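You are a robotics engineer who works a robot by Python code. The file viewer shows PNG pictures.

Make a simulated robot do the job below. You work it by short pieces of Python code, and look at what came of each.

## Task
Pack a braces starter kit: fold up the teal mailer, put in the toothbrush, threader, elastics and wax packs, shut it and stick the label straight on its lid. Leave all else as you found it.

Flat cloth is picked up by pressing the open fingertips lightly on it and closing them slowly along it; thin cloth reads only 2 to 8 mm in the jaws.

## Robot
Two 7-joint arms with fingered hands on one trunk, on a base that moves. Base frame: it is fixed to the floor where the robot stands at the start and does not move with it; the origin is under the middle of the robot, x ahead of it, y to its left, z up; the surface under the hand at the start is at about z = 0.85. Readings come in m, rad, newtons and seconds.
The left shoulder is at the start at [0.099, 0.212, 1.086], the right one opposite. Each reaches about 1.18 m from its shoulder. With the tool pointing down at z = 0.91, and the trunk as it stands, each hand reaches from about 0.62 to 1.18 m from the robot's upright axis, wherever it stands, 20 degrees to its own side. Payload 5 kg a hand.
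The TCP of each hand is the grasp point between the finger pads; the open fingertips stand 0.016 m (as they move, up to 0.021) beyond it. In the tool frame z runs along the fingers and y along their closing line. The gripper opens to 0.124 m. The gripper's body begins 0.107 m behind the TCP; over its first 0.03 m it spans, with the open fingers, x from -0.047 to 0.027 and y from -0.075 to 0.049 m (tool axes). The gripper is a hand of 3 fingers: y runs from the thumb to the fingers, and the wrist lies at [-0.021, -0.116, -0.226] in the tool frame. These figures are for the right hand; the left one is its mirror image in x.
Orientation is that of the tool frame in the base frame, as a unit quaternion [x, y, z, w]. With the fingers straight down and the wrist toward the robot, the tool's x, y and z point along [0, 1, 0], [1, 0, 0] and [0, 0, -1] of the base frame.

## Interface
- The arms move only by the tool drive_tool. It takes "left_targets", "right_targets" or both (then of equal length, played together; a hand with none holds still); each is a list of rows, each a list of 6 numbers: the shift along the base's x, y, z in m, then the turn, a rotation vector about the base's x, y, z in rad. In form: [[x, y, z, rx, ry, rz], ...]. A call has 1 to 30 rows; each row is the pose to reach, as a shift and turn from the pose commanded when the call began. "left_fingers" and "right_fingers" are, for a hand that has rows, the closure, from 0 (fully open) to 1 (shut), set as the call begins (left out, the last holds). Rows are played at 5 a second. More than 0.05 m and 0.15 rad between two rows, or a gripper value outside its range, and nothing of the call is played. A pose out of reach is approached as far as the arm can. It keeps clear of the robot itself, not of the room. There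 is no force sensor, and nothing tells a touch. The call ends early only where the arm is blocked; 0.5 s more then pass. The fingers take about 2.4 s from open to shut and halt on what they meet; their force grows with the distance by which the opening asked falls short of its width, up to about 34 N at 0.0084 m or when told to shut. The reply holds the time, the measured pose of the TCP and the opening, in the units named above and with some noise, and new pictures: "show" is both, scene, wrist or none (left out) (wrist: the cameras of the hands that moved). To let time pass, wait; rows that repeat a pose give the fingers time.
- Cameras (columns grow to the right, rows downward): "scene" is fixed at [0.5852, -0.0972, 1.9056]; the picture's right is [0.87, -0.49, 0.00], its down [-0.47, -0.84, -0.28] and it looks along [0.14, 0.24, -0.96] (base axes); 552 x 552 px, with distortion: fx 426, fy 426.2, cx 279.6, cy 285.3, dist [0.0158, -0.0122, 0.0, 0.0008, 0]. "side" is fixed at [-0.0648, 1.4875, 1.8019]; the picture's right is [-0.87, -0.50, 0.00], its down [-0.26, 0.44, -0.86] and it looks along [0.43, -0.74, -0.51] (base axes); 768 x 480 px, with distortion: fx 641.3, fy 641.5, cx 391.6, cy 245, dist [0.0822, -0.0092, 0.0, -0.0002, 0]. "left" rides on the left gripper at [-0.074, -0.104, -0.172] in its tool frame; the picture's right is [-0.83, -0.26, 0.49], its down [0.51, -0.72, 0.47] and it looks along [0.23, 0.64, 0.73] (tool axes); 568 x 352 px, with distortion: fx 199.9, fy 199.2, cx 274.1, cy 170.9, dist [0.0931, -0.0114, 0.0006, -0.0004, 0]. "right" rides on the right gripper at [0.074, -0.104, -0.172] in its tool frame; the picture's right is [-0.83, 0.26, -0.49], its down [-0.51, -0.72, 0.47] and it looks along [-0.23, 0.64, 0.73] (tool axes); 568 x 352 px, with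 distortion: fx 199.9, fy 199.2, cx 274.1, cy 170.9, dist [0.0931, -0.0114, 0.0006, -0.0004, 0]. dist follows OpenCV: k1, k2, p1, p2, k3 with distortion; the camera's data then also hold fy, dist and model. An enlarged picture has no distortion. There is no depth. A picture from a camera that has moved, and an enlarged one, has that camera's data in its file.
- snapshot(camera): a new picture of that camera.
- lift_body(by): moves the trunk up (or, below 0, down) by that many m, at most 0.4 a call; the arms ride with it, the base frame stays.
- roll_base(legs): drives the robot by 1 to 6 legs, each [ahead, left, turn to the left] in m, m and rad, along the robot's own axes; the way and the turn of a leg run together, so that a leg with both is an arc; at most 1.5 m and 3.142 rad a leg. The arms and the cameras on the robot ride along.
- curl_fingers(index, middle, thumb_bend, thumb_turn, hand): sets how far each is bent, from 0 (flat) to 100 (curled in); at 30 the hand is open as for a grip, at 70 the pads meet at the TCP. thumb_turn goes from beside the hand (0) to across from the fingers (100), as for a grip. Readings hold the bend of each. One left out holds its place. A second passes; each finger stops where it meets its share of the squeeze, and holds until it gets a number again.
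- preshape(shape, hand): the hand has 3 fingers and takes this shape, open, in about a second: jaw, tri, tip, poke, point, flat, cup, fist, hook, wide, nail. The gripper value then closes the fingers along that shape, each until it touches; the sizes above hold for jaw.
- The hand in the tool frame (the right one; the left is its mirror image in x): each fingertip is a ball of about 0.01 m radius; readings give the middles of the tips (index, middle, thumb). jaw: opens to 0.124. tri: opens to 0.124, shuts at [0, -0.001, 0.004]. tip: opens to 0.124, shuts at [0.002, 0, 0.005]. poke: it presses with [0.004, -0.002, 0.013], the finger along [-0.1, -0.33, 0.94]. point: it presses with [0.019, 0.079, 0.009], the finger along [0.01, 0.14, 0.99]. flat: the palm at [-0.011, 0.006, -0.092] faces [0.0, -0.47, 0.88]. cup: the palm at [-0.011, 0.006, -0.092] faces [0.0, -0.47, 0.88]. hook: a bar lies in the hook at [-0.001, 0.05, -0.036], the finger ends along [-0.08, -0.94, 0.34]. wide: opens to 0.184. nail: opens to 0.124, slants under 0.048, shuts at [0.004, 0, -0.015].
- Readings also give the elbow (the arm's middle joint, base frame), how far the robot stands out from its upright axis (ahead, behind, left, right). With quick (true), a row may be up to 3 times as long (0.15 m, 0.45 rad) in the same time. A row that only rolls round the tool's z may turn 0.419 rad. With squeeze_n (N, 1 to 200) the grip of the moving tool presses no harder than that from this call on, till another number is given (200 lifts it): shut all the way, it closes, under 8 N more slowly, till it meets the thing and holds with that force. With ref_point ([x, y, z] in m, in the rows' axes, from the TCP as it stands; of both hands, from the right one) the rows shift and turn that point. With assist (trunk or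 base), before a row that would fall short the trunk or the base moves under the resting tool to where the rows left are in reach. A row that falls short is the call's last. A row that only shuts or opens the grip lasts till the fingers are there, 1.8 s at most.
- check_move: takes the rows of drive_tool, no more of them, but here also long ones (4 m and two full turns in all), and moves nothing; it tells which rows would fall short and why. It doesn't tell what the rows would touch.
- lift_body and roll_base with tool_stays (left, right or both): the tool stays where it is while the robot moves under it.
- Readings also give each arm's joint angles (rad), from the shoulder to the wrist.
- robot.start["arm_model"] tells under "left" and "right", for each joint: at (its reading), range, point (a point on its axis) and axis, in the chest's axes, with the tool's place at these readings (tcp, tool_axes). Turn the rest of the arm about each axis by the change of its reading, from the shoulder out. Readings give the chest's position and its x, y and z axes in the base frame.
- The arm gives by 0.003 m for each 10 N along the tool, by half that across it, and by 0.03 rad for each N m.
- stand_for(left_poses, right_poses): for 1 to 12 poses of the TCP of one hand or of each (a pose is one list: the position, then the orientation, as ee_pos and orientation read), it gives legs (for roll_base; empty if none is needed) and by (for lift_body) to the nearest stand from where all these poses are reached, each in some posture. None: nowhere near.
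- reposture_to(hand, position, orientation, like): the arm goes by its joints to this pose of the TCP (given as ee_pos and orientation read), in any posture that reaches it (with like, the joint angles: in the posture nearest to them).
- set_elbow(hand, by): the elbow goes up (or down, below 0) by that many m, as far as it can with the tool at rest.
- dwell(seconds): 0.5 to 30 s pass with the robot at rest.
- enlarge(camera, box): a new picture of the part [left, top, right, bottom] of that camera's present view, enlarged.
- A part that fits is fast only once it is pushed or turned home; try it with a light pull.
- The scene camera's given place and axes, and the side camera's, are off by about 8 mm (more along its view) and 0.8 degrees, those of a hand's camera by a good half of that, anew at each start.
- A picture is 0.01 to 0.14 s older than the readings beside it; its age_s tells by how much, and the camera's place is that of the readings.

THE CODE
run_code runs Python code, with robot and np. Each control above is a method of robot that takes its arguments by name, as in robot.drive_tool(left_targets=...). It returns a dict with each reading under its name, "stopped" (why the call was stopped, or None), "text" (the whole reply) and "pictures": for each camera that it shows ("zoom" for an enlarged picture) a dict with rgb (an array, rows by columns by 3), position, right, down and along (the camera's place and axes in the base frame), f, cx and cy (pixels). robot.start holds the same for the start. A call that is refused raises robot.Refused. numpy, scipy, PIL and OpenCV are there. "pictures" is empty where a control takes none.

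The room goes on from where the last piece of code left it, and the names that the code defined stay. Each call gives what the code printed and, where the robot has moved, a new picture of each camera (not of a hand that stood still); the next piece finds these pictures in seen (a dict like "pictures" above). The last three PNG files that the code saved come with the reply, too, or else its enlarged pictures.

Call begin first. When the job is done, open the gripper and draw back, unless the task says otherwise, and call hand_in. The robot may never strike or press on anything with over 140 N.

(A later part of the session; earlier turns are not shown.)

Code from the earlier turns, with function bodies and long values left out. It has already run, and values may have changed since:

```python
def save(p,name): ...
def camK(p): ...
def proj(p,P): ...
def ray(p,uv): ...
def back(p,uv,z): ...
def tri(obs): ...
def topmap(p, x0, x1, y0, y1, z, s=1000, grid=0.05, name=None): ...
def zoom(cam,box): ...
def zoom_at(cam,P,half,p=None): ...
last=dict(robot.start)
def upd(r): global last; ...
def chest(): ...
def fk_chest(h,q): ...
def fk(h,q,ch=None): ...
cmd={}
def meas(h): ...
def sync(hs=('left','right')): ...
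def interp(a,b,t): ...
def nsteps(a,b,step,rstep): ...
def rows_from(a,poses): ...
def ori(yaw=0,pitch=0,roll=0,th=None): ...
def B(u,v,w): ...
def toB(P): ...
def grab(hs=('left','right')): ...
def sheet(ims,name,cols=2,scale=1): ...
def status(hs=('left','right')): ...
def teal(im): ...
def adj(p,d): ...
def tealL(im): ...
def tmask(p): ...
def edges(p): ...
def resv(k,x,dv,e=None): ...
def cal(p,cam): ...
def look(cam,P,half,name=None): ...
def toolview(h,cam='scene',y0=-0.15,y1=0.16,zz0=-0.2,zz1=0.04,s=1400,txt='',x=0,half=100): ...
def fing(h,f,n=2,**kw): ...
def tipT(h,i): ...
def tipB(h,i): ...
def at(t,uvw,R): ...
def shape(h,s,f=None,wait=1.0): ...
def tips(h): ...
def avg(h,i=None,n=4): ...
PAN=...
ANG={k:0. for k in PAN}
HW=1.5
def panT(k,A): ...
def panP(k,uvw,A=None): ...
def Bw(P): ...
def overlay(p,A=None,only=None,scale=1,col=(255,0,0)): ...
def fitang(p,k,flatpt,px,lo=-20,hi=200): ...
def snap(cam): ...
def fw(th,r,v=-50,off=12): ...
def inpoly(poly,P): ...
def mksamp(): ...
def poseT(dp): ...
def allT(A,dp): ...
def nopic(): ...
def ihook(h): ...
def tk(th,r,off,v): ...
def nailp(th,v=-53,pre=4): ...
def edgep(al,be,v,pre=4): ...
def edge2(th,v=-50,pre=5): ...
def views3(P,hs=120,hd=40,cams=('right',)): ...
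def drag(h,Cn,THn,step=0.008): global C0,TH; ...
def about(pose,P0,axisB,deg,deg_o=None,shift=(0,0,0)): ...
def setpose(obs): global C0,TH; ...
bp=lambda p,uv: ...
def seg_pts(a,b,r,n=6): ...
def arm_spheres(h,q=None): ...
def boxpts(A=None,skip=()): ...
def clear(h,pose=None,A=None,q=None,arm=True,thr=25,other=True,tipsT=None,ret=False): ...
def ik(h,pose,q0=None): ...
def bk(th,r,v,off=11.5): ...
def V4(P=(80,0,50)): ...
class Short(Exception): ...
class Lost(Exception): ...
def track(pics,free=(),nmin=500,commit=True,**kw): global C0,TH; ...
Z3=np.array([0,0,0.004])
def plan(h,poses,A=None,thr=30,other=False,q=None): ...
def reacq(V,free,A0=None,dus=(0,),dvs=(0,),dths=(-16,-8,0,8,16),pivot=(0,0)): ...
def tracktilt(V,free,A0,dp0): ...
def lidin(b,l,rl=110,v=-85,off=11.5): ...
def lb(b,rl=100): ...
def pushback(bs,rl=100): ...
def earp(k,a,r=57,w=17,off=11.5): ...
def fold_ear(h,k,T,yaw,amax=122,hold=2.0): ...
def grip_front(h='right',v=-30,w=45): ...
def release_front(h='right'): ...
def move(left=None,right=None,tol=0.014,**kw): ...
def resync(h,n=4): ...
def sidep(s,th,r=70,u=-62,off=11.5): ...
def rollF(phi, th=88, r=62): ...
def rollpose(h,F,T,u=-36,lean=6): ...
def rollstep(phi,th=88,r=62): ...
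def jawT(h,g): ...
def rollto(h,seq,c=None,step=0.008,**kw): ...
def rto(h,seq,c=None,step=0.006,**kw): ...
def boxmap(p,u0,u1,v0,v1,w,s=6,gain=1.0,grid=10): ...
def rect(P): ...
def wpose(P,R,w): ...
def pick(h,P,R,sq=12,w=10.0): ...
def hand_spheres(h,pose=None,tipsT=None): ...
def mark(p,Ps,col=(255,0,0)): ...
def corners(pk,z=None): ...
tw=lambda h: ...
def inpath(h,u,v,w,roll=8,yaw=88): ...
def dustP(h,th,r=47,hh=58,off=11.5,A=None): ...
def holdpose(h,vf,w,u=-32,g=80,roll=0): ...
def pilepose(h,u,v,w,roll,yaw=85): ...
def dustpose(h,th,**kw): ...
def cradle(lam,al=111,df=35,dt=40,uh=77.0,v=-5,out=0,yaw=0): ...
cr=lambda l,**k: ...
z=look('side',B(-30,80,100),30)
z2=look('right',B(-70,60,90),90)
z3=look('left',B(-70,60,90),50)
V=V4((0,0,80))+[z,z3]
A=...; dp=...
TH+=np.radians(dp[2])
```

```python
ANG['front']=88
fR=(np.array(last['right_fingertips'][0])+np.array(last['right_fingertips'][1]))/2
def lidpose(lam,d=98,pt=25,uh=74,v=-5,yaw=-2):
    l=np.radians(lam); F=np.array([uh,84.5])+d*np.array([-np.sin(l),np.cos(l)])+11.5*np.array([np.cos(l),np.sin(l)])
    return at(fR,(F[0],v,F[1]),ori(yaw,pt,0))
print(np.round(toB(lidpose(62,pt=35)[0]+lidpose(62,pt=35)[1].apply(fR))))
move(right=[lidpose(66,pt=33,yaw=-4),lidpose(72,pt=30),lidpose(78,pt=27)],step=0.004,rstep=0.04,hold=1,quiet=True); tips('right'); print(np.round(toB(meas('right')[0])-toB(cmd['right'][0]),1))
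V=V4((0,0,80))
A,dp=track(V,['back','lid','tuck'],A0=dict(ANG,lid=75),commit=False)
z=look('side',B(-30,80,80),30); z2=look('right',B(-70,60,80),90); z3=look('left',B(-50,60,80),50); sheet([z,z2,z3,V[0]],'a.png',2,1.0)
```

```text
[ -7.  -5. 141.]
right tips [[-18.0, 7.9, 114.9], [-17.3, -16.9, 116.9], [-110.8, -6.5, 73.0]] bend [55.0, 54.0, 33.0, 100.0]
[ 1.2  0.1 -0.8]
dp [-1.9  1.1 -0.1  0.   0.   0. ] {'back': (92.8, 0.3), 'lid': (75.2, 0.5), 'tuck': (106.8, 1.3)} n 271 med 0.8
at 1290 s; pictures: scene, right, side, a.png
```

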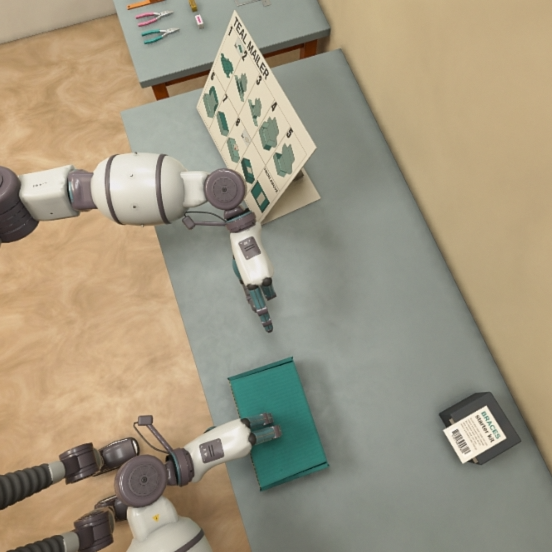

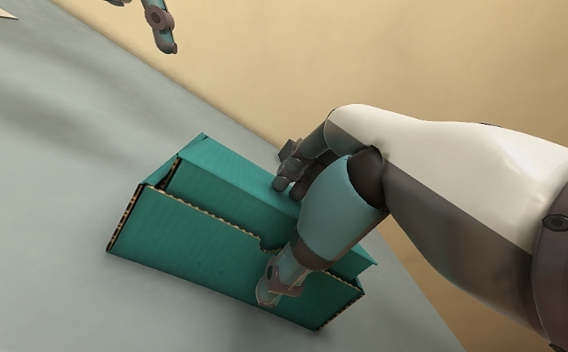

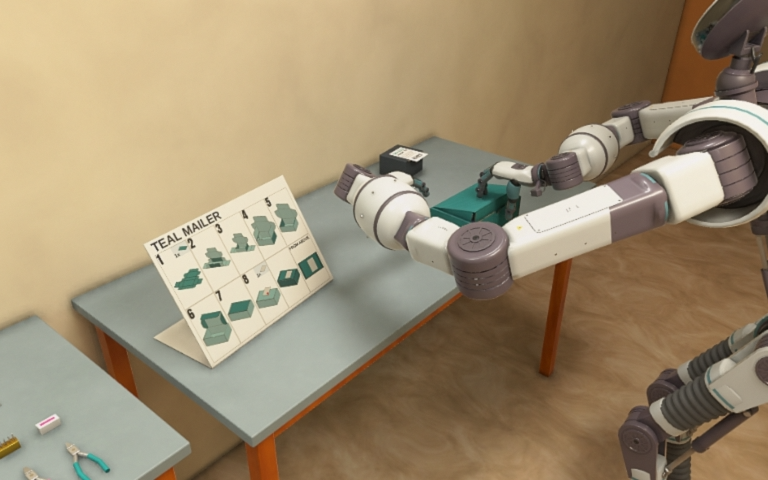

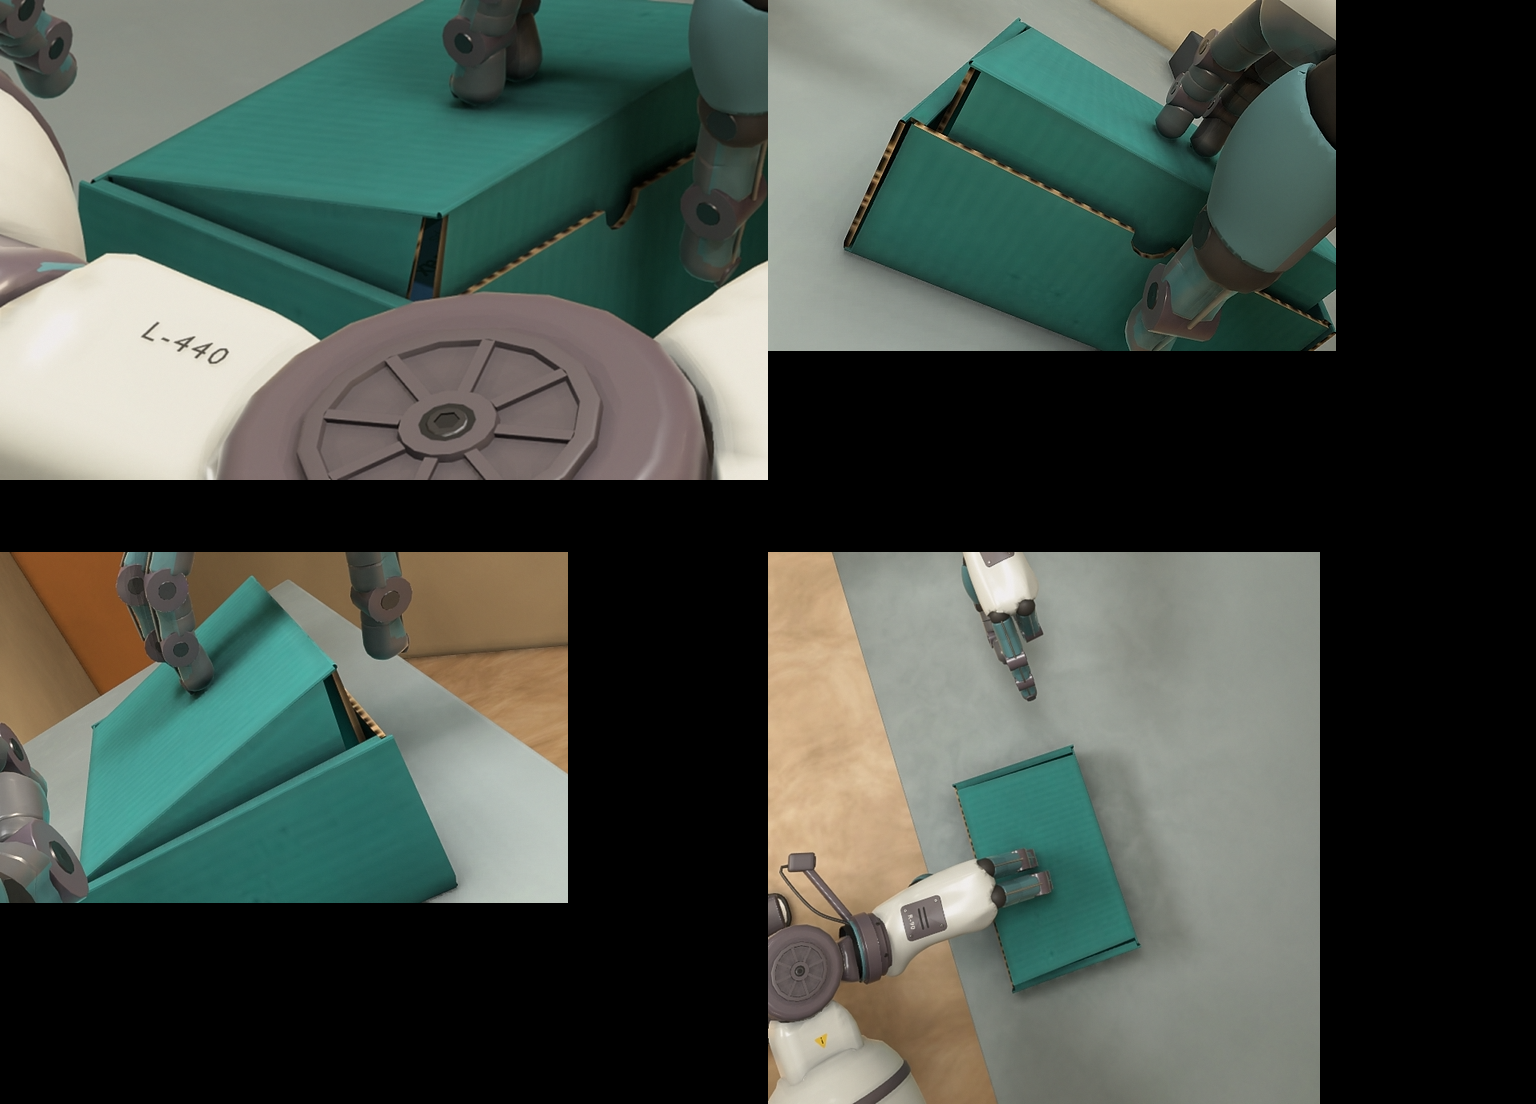

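```python
C0=B(dp[0],dp[1],0)
for l in (83,86,88,90,92,94):
    ps=lidpose(l,pt=24); move(right=ps,step=0.003,rstep=0.04,hold=2,quiet=True)
    F=(tipB('right',0)+tipB('right',1))/2; aim=toB(ps[0]+ps[1].apply(fR))
    print(l,np.round(aim,1),np.round(F,1),'tcp err',np.round(toB(meas('right')[0])-toB(cmd['right'][0]),1))
    if F[2]-aim[2]>5: break
z=look('side',B(-30,80,80),30); z2=look('right',B(-70,60,80),90); z3=look('left',B(-50,60,80),50); z4=look('scene',B(0,0,80),75); sheet([z,z2,z3,z4],'a.png',2,1.0)
```

```text
83 [-21.9  -5.  107.9] [-21.1  -4.  107.9] tcp err [ 0.   0.7 -0.2]
86 [-23.   -5.  102.8] [-22.1  -3.8 102.6] tcp err [ 0.1  1.  -0.5]
88 [-23.5  -5.   99.4] [-24.1  -4.1 100. ] tcp err [-1.2  0.8  0.1]
90 [-24.  -5.  96.] [-22.2  -3.5  96.3] tcp err [ 1.1  1.3 -0.1]
92 [-24.3  -5.   92.6] [-24.5  -3.5  92.6] tcp err [-0.9  1.3 -0.3]
94 [-24.6  -5.   89.1] [-23.5  -3.2  90. ] tcp err [0.4 1.6 0.4]
at 1296 s; pictures: scene, right, side, a.png
```

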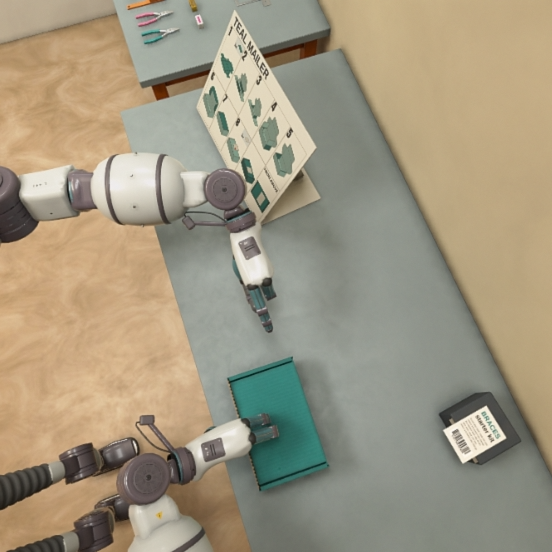

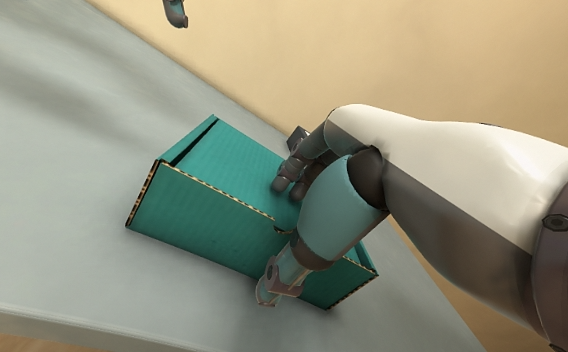

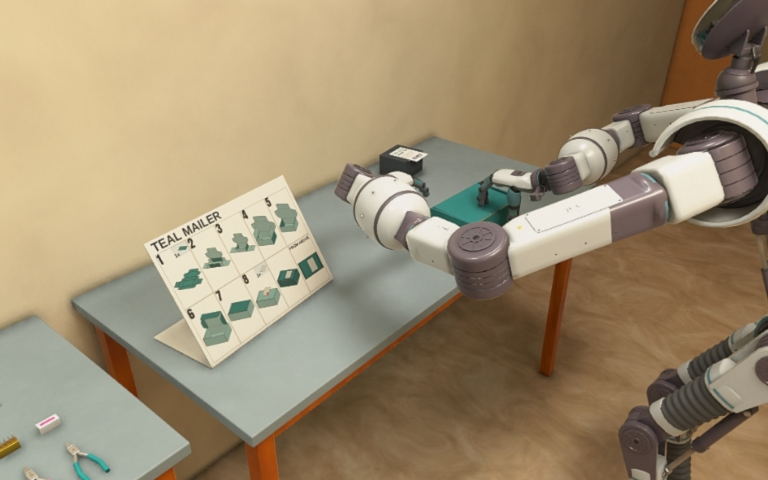

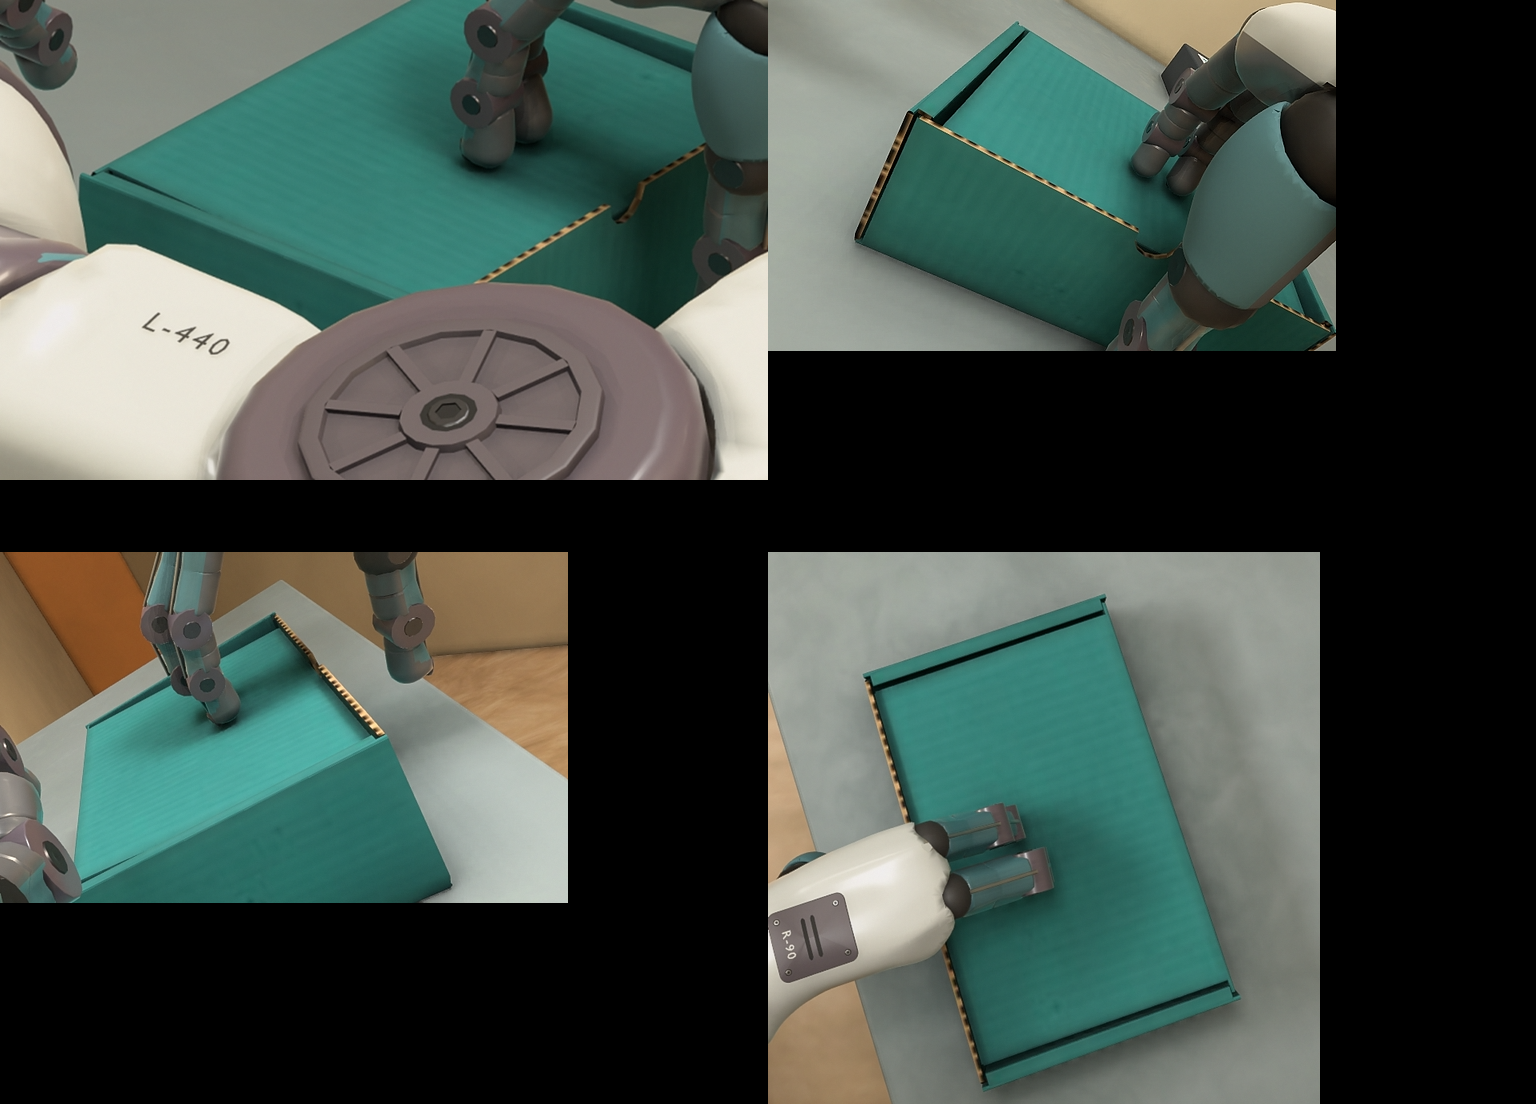

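```python
for l in (95,96,97,98):
    ps=lidpose(l,pt=24); move(right=ps,step=0.003,rstep=0.04,hold=2,quiet=True)
    F=(tipB('right',0)+tipB('right',1))/2; aim=toB(ps[0]+ps[1].apply(fR))
    print(l,np.round(aim,1),np.round(F,1),'tcp err',np.round(toB(meas('right')[0])-toB(cmd['right'][0]),1))
    if F[2]-aim[2]>3: break
upd(robot.dwell(seconds=30))
move(right=[lidpose(l,pt=24) for l in (90,84,78,72,66,60)],step=0.003,rstep=0.04,hold=2,quiet=True)
upd(robot.dwell(seconds=2))
V=V4((0,0,80))
z=look('side',B(-30,80,80),30); z2=look('right',B(-70,60,80),90); z3=look('left',B(-50,60,80),50); z4=look('scene',B(0,0,80),75); sheet([z,z2,z3,z4],'a.png',2,1.0)
```

```text
95 [-24.6  -5.   87.4] [-24.4  -4.1  89.3] tcp err [-0.5  0.7  1.4]
96 [-24.7  -5.   85.7] [-24.3  -4.   90.5] tcp err [-0.5  1.   4.6]
at 1336 s; pictures: scene, right, side, a.png
```

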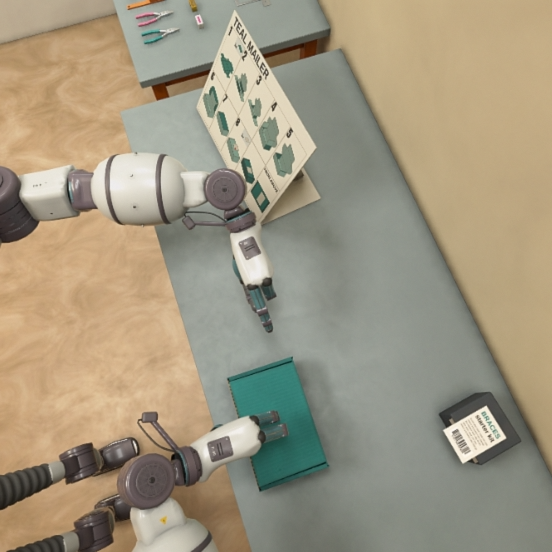

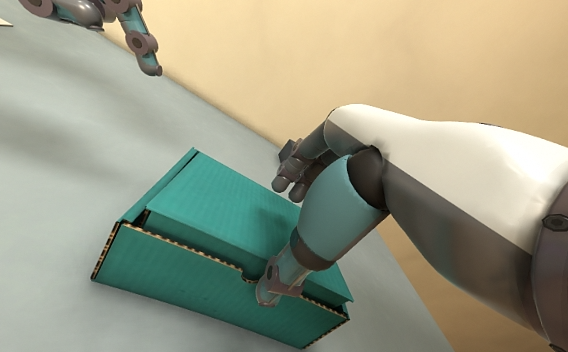

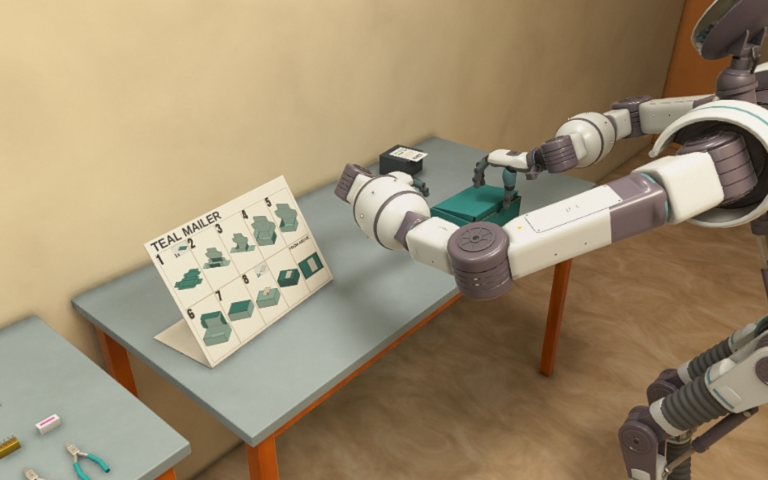

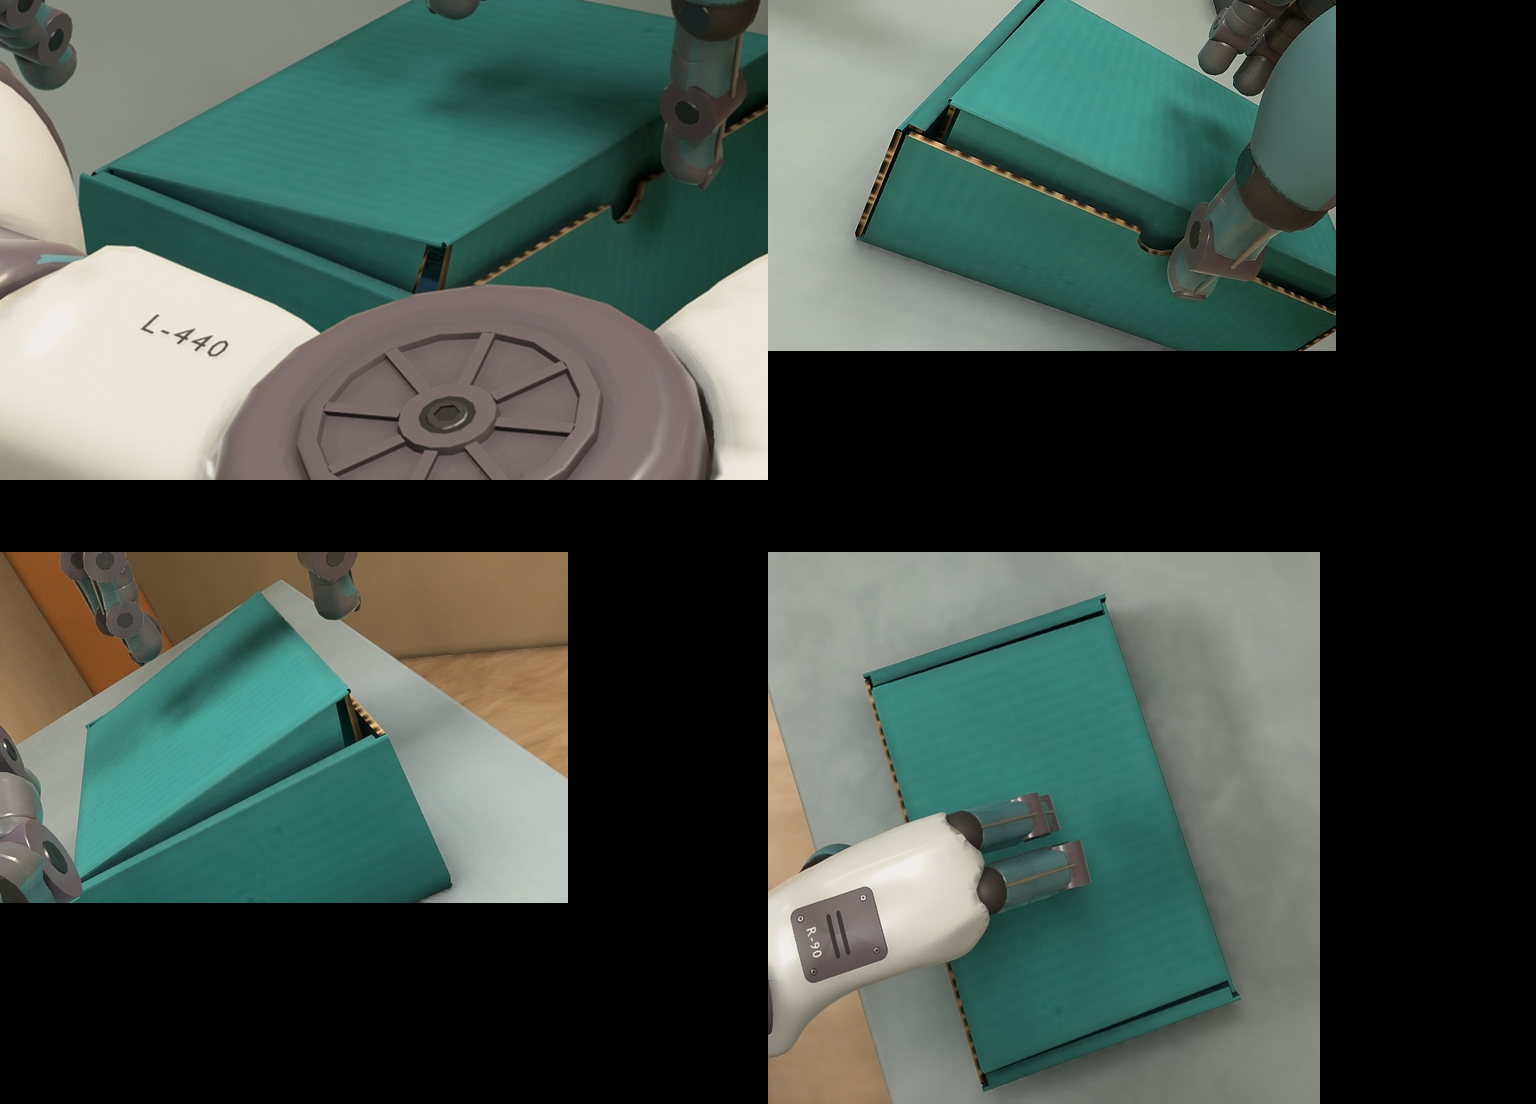

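```python
V=V4((0,0,80))+[z,z2,z3,z4]
A,dp=track(V,['front','back','lid'],A0=dict(ANG,lid=78,tuck=107),commit=False)
A,dp=track(V,['lid'],A0=dict(ANG,lid=78,tuck=107,front=88,back=93),commit=False)
print(C0,np.degrees(TH))
# ridge corner by triangulation
X,res=tri([(z,(444,245)),(z2,(952-768,102)),(z3,(349,691-552))]); print(np.round(toB(X),1),res)
X,res=tri([(z2,(903-768,128)),(z3,(388,737-552))]); print('side wall front top corner',np.round(toB(X),1),res)
X,res=tri([(z,(110,171)),(z4,(1104-768,612-552))]); print('hinge left end',np.round(toB(X),1),res)
sheet([overlay(v,A,only=['front','back','lid','tuck','topL','topR']) for v in V[4:]],'a.png',2,1.0)
```

```text
dp [-2.2 -1.5 -0.8  0.   0.   0. ] {'front': (93.1, 0.1), 'back': (92.6, 0.2), 'lid': (79.6, 0.3)} n 477 med 0.33
dp [-1.4  2.3 -0.4  0.   0.   0. ] {'lid': (80.0, 0.2)} n 408 med 0.59
[ 0.5772 -0.1173  0.851 ] -11.013092479223289
[-72.3 107.4 104.5] [0.001  0.0015 0.0016]
side wall front top corner [-76.8 118.8  84. ] [0.0021 0.0021]
hinge left end [ 74.8 109.   83.3] [0.001 0.001]
at 1336 s; pictures: a.png
```

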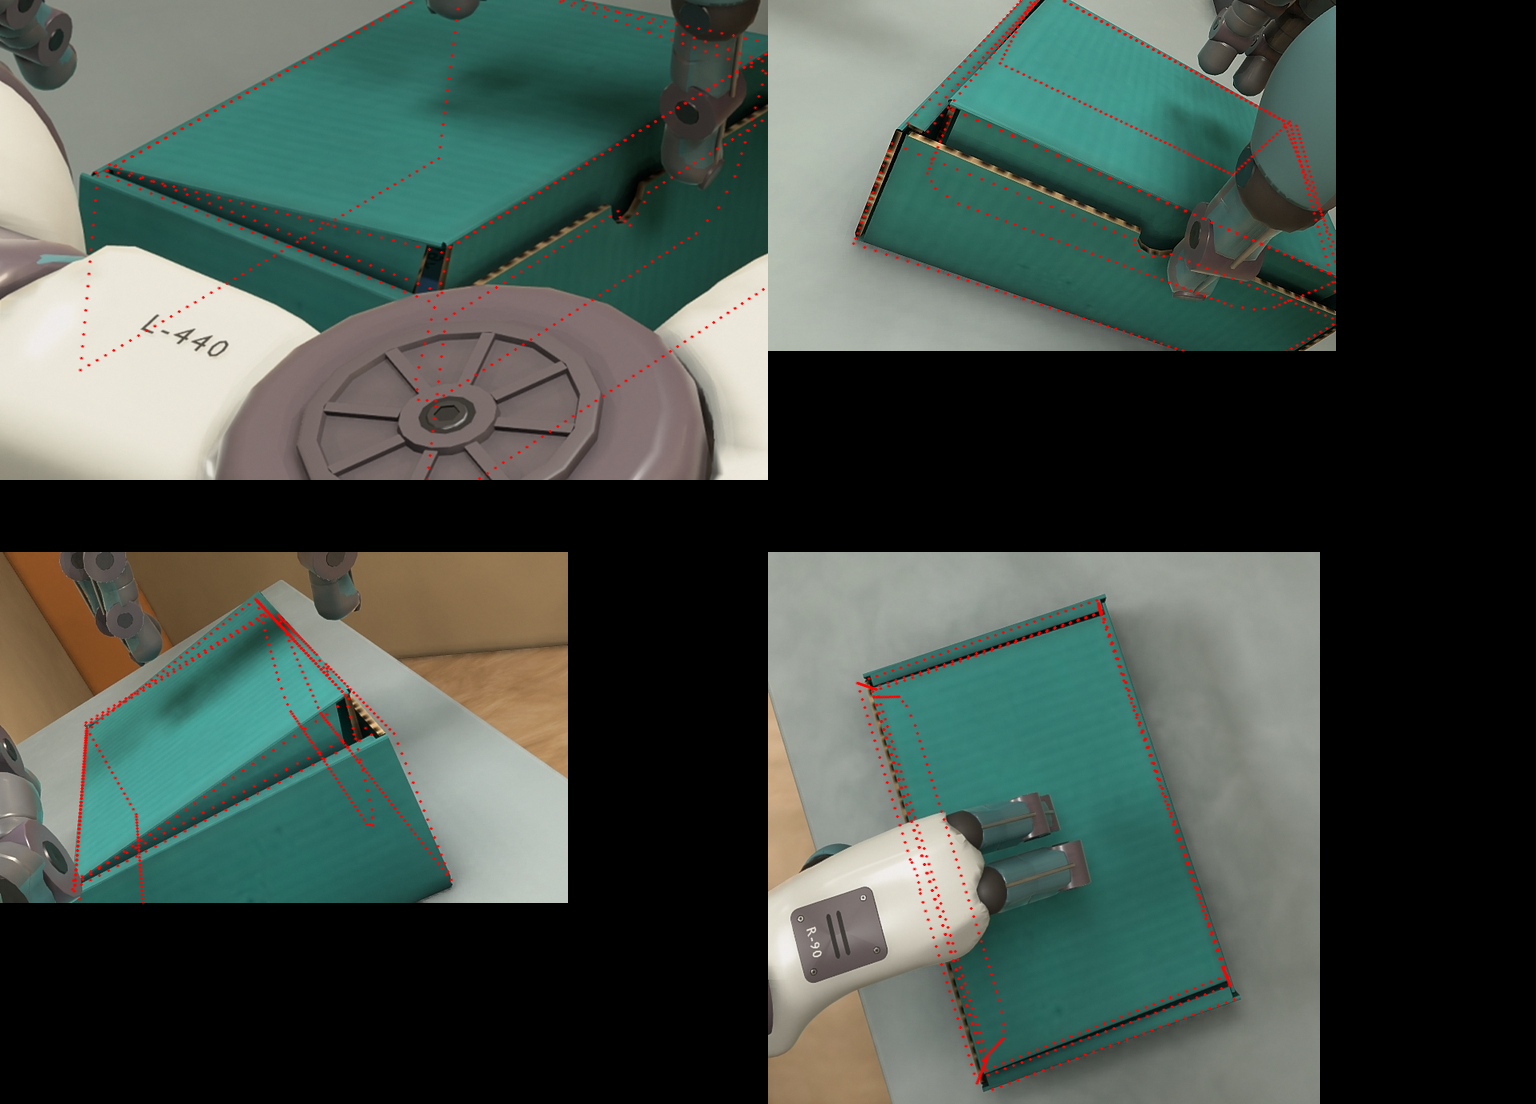

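```python
print(PAN); print(ANG); print(C0, np.degrees(TH) if abs(TH)<1 else TH)
```

```text
{'base': (None, None, None, [(-78.3, -118.3), (78.3, -118.3), (78.3, 118.3), (-78.3, 118.3)]), 'front': ('base', (-78.3, 0), (-1, 0), [(-78.3, -118), (-159.3, -118), (-159.3, -10), (-156, -8), (-149.5, 0), (-156, 8), (-159.3, 10), (-159.3, 118), (-78.3, 118)]), 'back': ('base', (78.3, 0), (1, 0), [(78.3, -116), (161.3, -116), (161.3, 116), (78.3, 116)]), 'lid': ('back', (161.3, 0), (1, 0), [(161.3, -110.3), (308.6, -110.3), (308.6, 110.3), (161.3, 110.3)]), 'tuck': ('lid', (308.6, 0), (1, 0), [(308.6, -105), (366, -105), (378, -99), (384.5, -86), (384.5, 86), (378, 99), (366, 105), (308.6, 105)]), 'efL': ('front', (0, 116), (0, 1), [(-82, 116), (-83, 189.7), (-142.4, 189.7), (-154, 166), (-157, 116)]), 'ebL': ('back', (0, 116), (0, 1), [(82, 116), (83, 189.3), (142, 189.3), (155, 163), (158, 116)]), 'sideL': ('base', (0, 118.3), (0, 1), [(-77.4, 118.3), (-77.4, 203.5), (77.4, 203.5), (77.4, 118.3)]), 'topL': ('sideL', (0, 203.5), (0, 1), [(-73.4, 203.5), (-73.4, 211.5), (73.4, 211.5), (73.4, 203.5)]), 'inL': ('topL', (0, 211.5), (0, 1), [(-73.4, 211.5), (-70.2, 292), (-53, 292), (-53, 294.6), (-28, 294.6), (-28, 292), (28, 292), (28, 294.6), (53, 294.6), (53, 292), (70.2, 292), (73.4, 211.5)]), 'dustL': ('lid', (0, 110.3), (0, 1), [(163, 110.3), (172, 135), (195, 163), (225.7, 184), (276.3, 183), (301.6, 110.3)]), 'efR': ('front', (0, -116), (0, -1), [(-82, -116), (-83, -189.7), (-142.4, -189.7), (-154, -166), (-157, -116)]), 'ebR': ('back', (0, -116), (0, -1), [(82, -116), (83, -189.3), (142, -189.3), (155, -163), (158, -116)]), 'sideR': ('base', (0, -118.3), (0, -1), [(-77.4, -118.3), (-77.4, -203.5), (77.4, -203.5), (77.4, -118.3)]), 'topR': ('sideR', (0, -203.5), (0, -1), [(-73.4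, -203.5), (-73.4, -211.5), (73.4, -211.5), (73.4, -203.5)]), 'inR': ('topR', (0, -211.5), (0, -1), [(-73.4, -211.5), (-70.2, -292), (-53, -292), (-53, -294.6), (-28, -294.6), (-28, -292), (28, -292), (28, -294.6), (53, -294.6), (53, -292), (70.2, -292), (73.4, -211.5)]), 'dustR': ('lid', (0, -110.3), (0, -1), [(163, -110.3), (172, -135), (195, -163), (225.7, -184), (276.3, -183), (301.6, -110.3)])}
{'base': 0.0, 'front': 88, 'back': np.float64(92.98803678725668), 'lid': np.float64(56.935845563871084), 'tuck': np.float64(106.83223023781417), 'efL': np.float64(85.31248304516735), 'ebL': np.float64(91.16913423876686), 'sideL': np.float64(90.33042973927773), 'topL': 90, 'inL': 91, 'dustL': 90, 'efR': np.float64(85.9766778773946), 'ebR': np.float64(91.89787515305395), 'sideR': np.float64(86.57773935021147), 'topR': 90, 'inR': 91, 'dustR': np.float64(106.3843190376124)}
[ 0.5772 -0.1173  0.851 ] -11.013092479223289
at 1336 s; pictures: none, as the robot has not moved
```

```python
ANG.update(back=93,lid=80,tuck=107,front=91)
V=V4((0,0,60))
sheet(V,'v.png',2)
print(HW)
```

```text
1.5
at 1336 s; pictures: v.png
```

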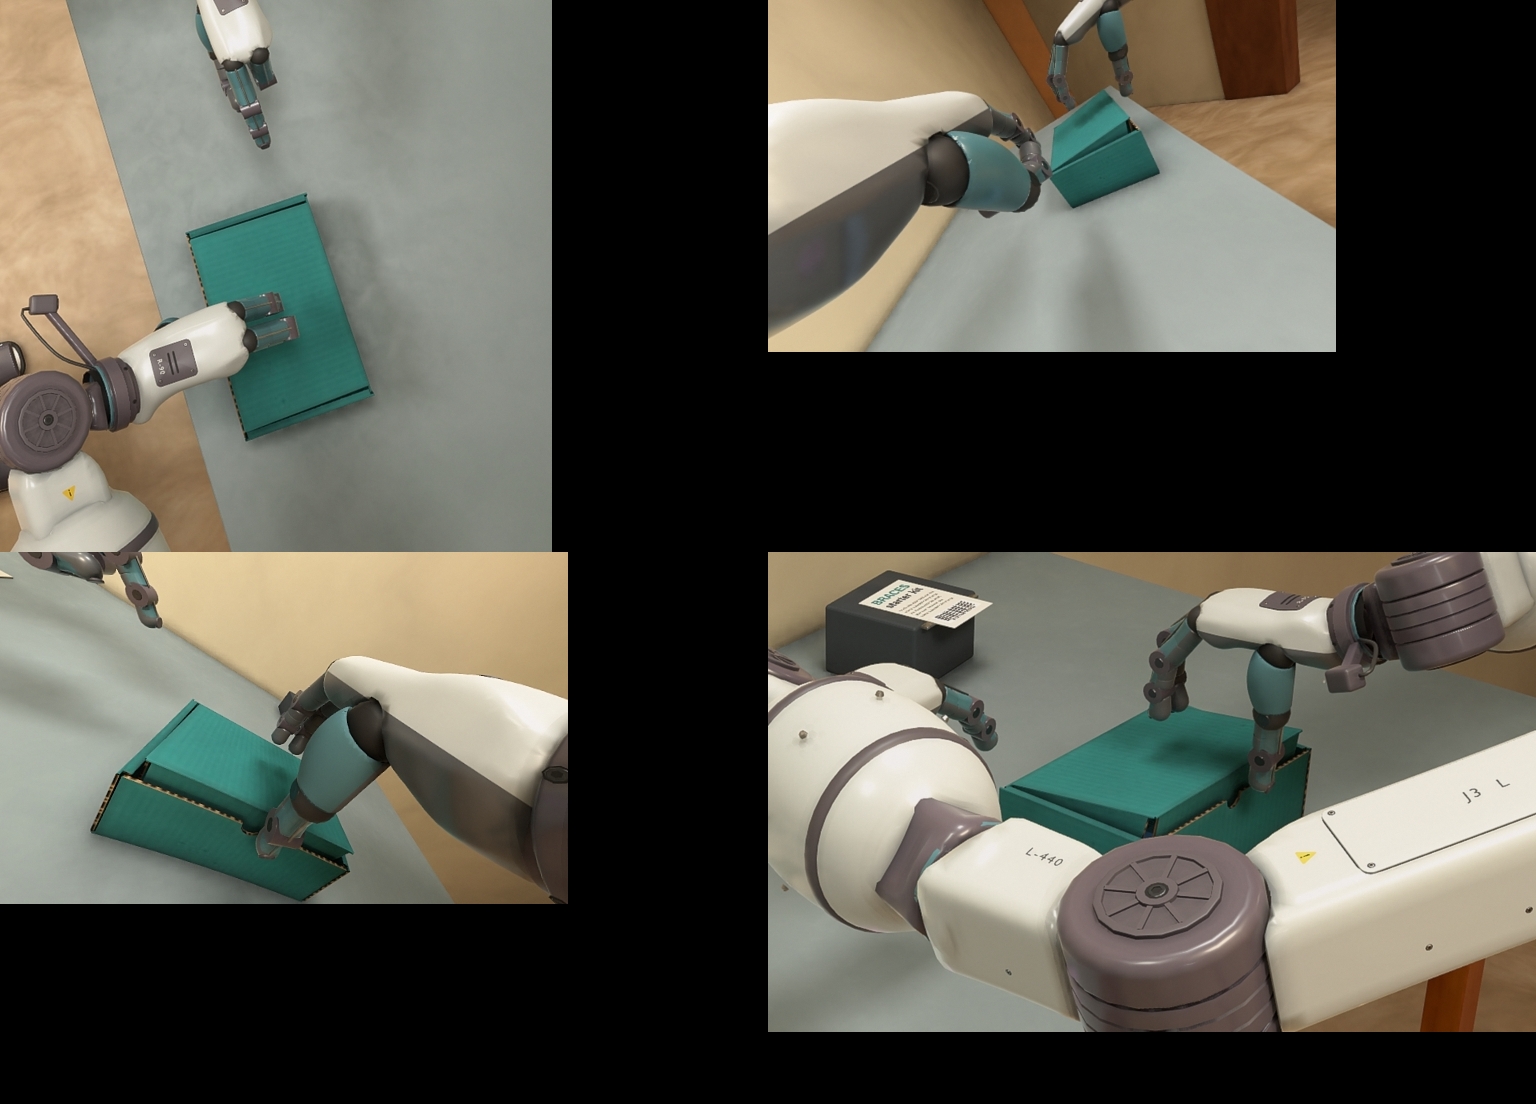

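```python
tips('right'); tips('left'); status()
A,dp=track(V,['lid','back','front'],commit=False)
sheet([overlay(v,A,['lid','back','front','sideL','sideR']) for v in V],'v.png',2)
```

```text
right tips [[-3.5, 8.2, 141.6], [-5.1, -16.8, 141.7], [-98.8, -5.5, 105.3]] bend [56.0, 56.0, 33.0, 100.0]
left tips [[43.9, 186.9, 164.9], [61.3, 296.0, 191.5], [32.2, 235.4, 176.3]] bend [29.0, 100.0, 99.0, 86.0]
L B [ 52.6 258.5 132.1] err [ 0.1  0.  -0. ] rot [-0.  0. -0.] gap 0.1191 q [ 1.43  0.97 -1.05  1.37  2.31 -1.18 -1.35] elbow [-387.  563.  300.]
R B [-35.1   0.2 135.1] err [ 1.2  0.5 -1.2] rot [-0.001  0.003 -0.001] gap 0.0889 q [ 1.58  0.55 -1.52  2.19  0.15 -1.69  1.56] elbow [-242. -457.  276.]
dp [-1.1 -1.2 -0.9  0.   0.   0. ] {'lid': (77.4, 0.4), 'back': (93.9, 0.2), 'front': (92.3, 0.1)} n 316 med 0.5
at 1336 s; pictures: v.png
```

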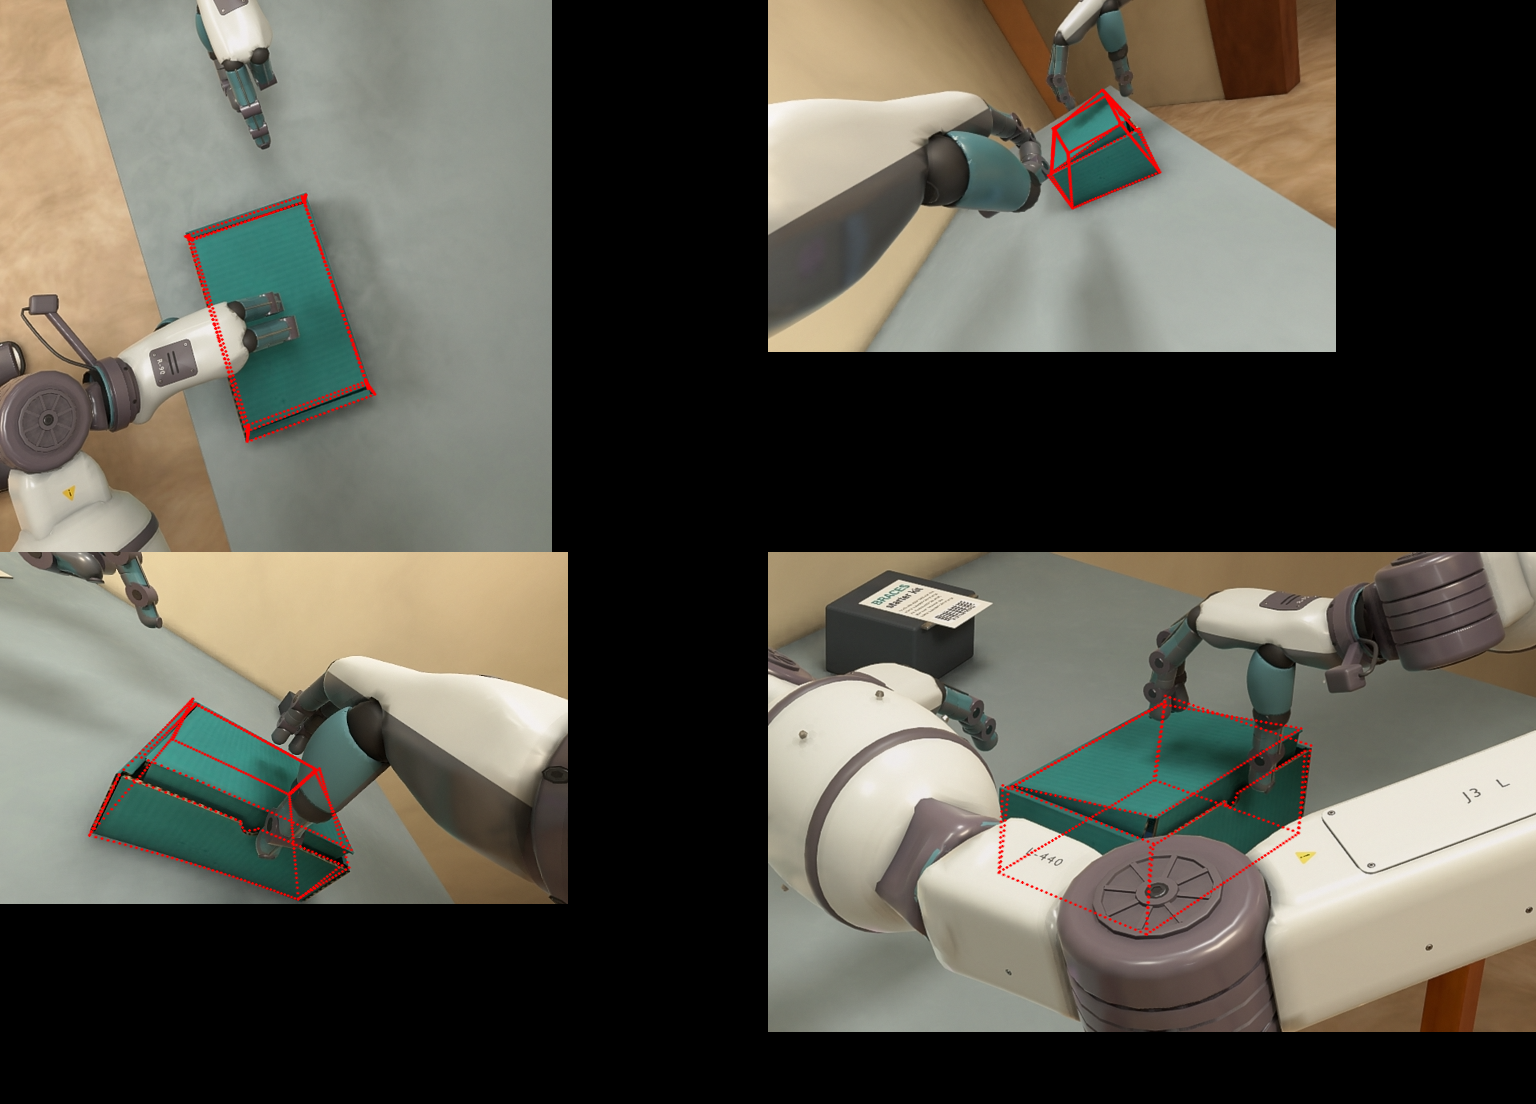

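```python
C0=B(-1.1,-1.2,0); TH+=np.radians(-0.8); ANG.update(lid=77.5,back=93.7,front=92)
p,R=cmd['right']
move(right=(p+[0,0,0.06],R),quiet=True)
shape('right','jaw',1.0)
RP=ori(0,6,0)
Wp=[at(Z3,(28,0,150),RP),at(Z3,(28,0,112),RP),at(Z3,(28,0,92),RP),at(Z3,(44,0,92),RP)]
plan('right',Wp,thr=15,other=True)
move(right=Wp[:2],step=0.015,hold=1); tips('right')
V=V4((0,0,60)); sheet(V,'v.png',2)
```

```text
0 [ 1.63  0.52 -1.34  1.95  0.59 -1.58  1.34] 0.0 right clear: 
1 [ 1.59  0.52 -1.37  1.94  0.54 -1.54  1.36] 0.0 right clear: thumb-lid:7 index-lid:10 middle-lid:12
2 [ 1.57  0.52 -1.39  1.92  0.51 -1.51  1.37] 0.0 right clear: index-lid:-10 thumb-lid:-10 middle-lid:-8
3 [ 1.58  0.51 -1.39  1.88  0.52 -1.49  1.35] 0.0 right clear: thumb-lid:-10 index-lid:-7 middle-lid:-5
R B [ 27.2   1.3 115.7] err [-0.4  1.3 -0.3] rot [-0.002 -0.002  0.   ] gap 0.0001 q [ 1.6   0.52 -1.38  1.94  0.54 -1.53  1.36] elbow [-221. -448.  290.]
right tips [[31.9, 11.6, 111.2], [29.7, -13.0, 113.5], [22.3, 1.1, 113.1]] bend [71.0, 72.0, 73.0, 100.0]
at 1346 s; pictures: scene, right, side, v.png
```

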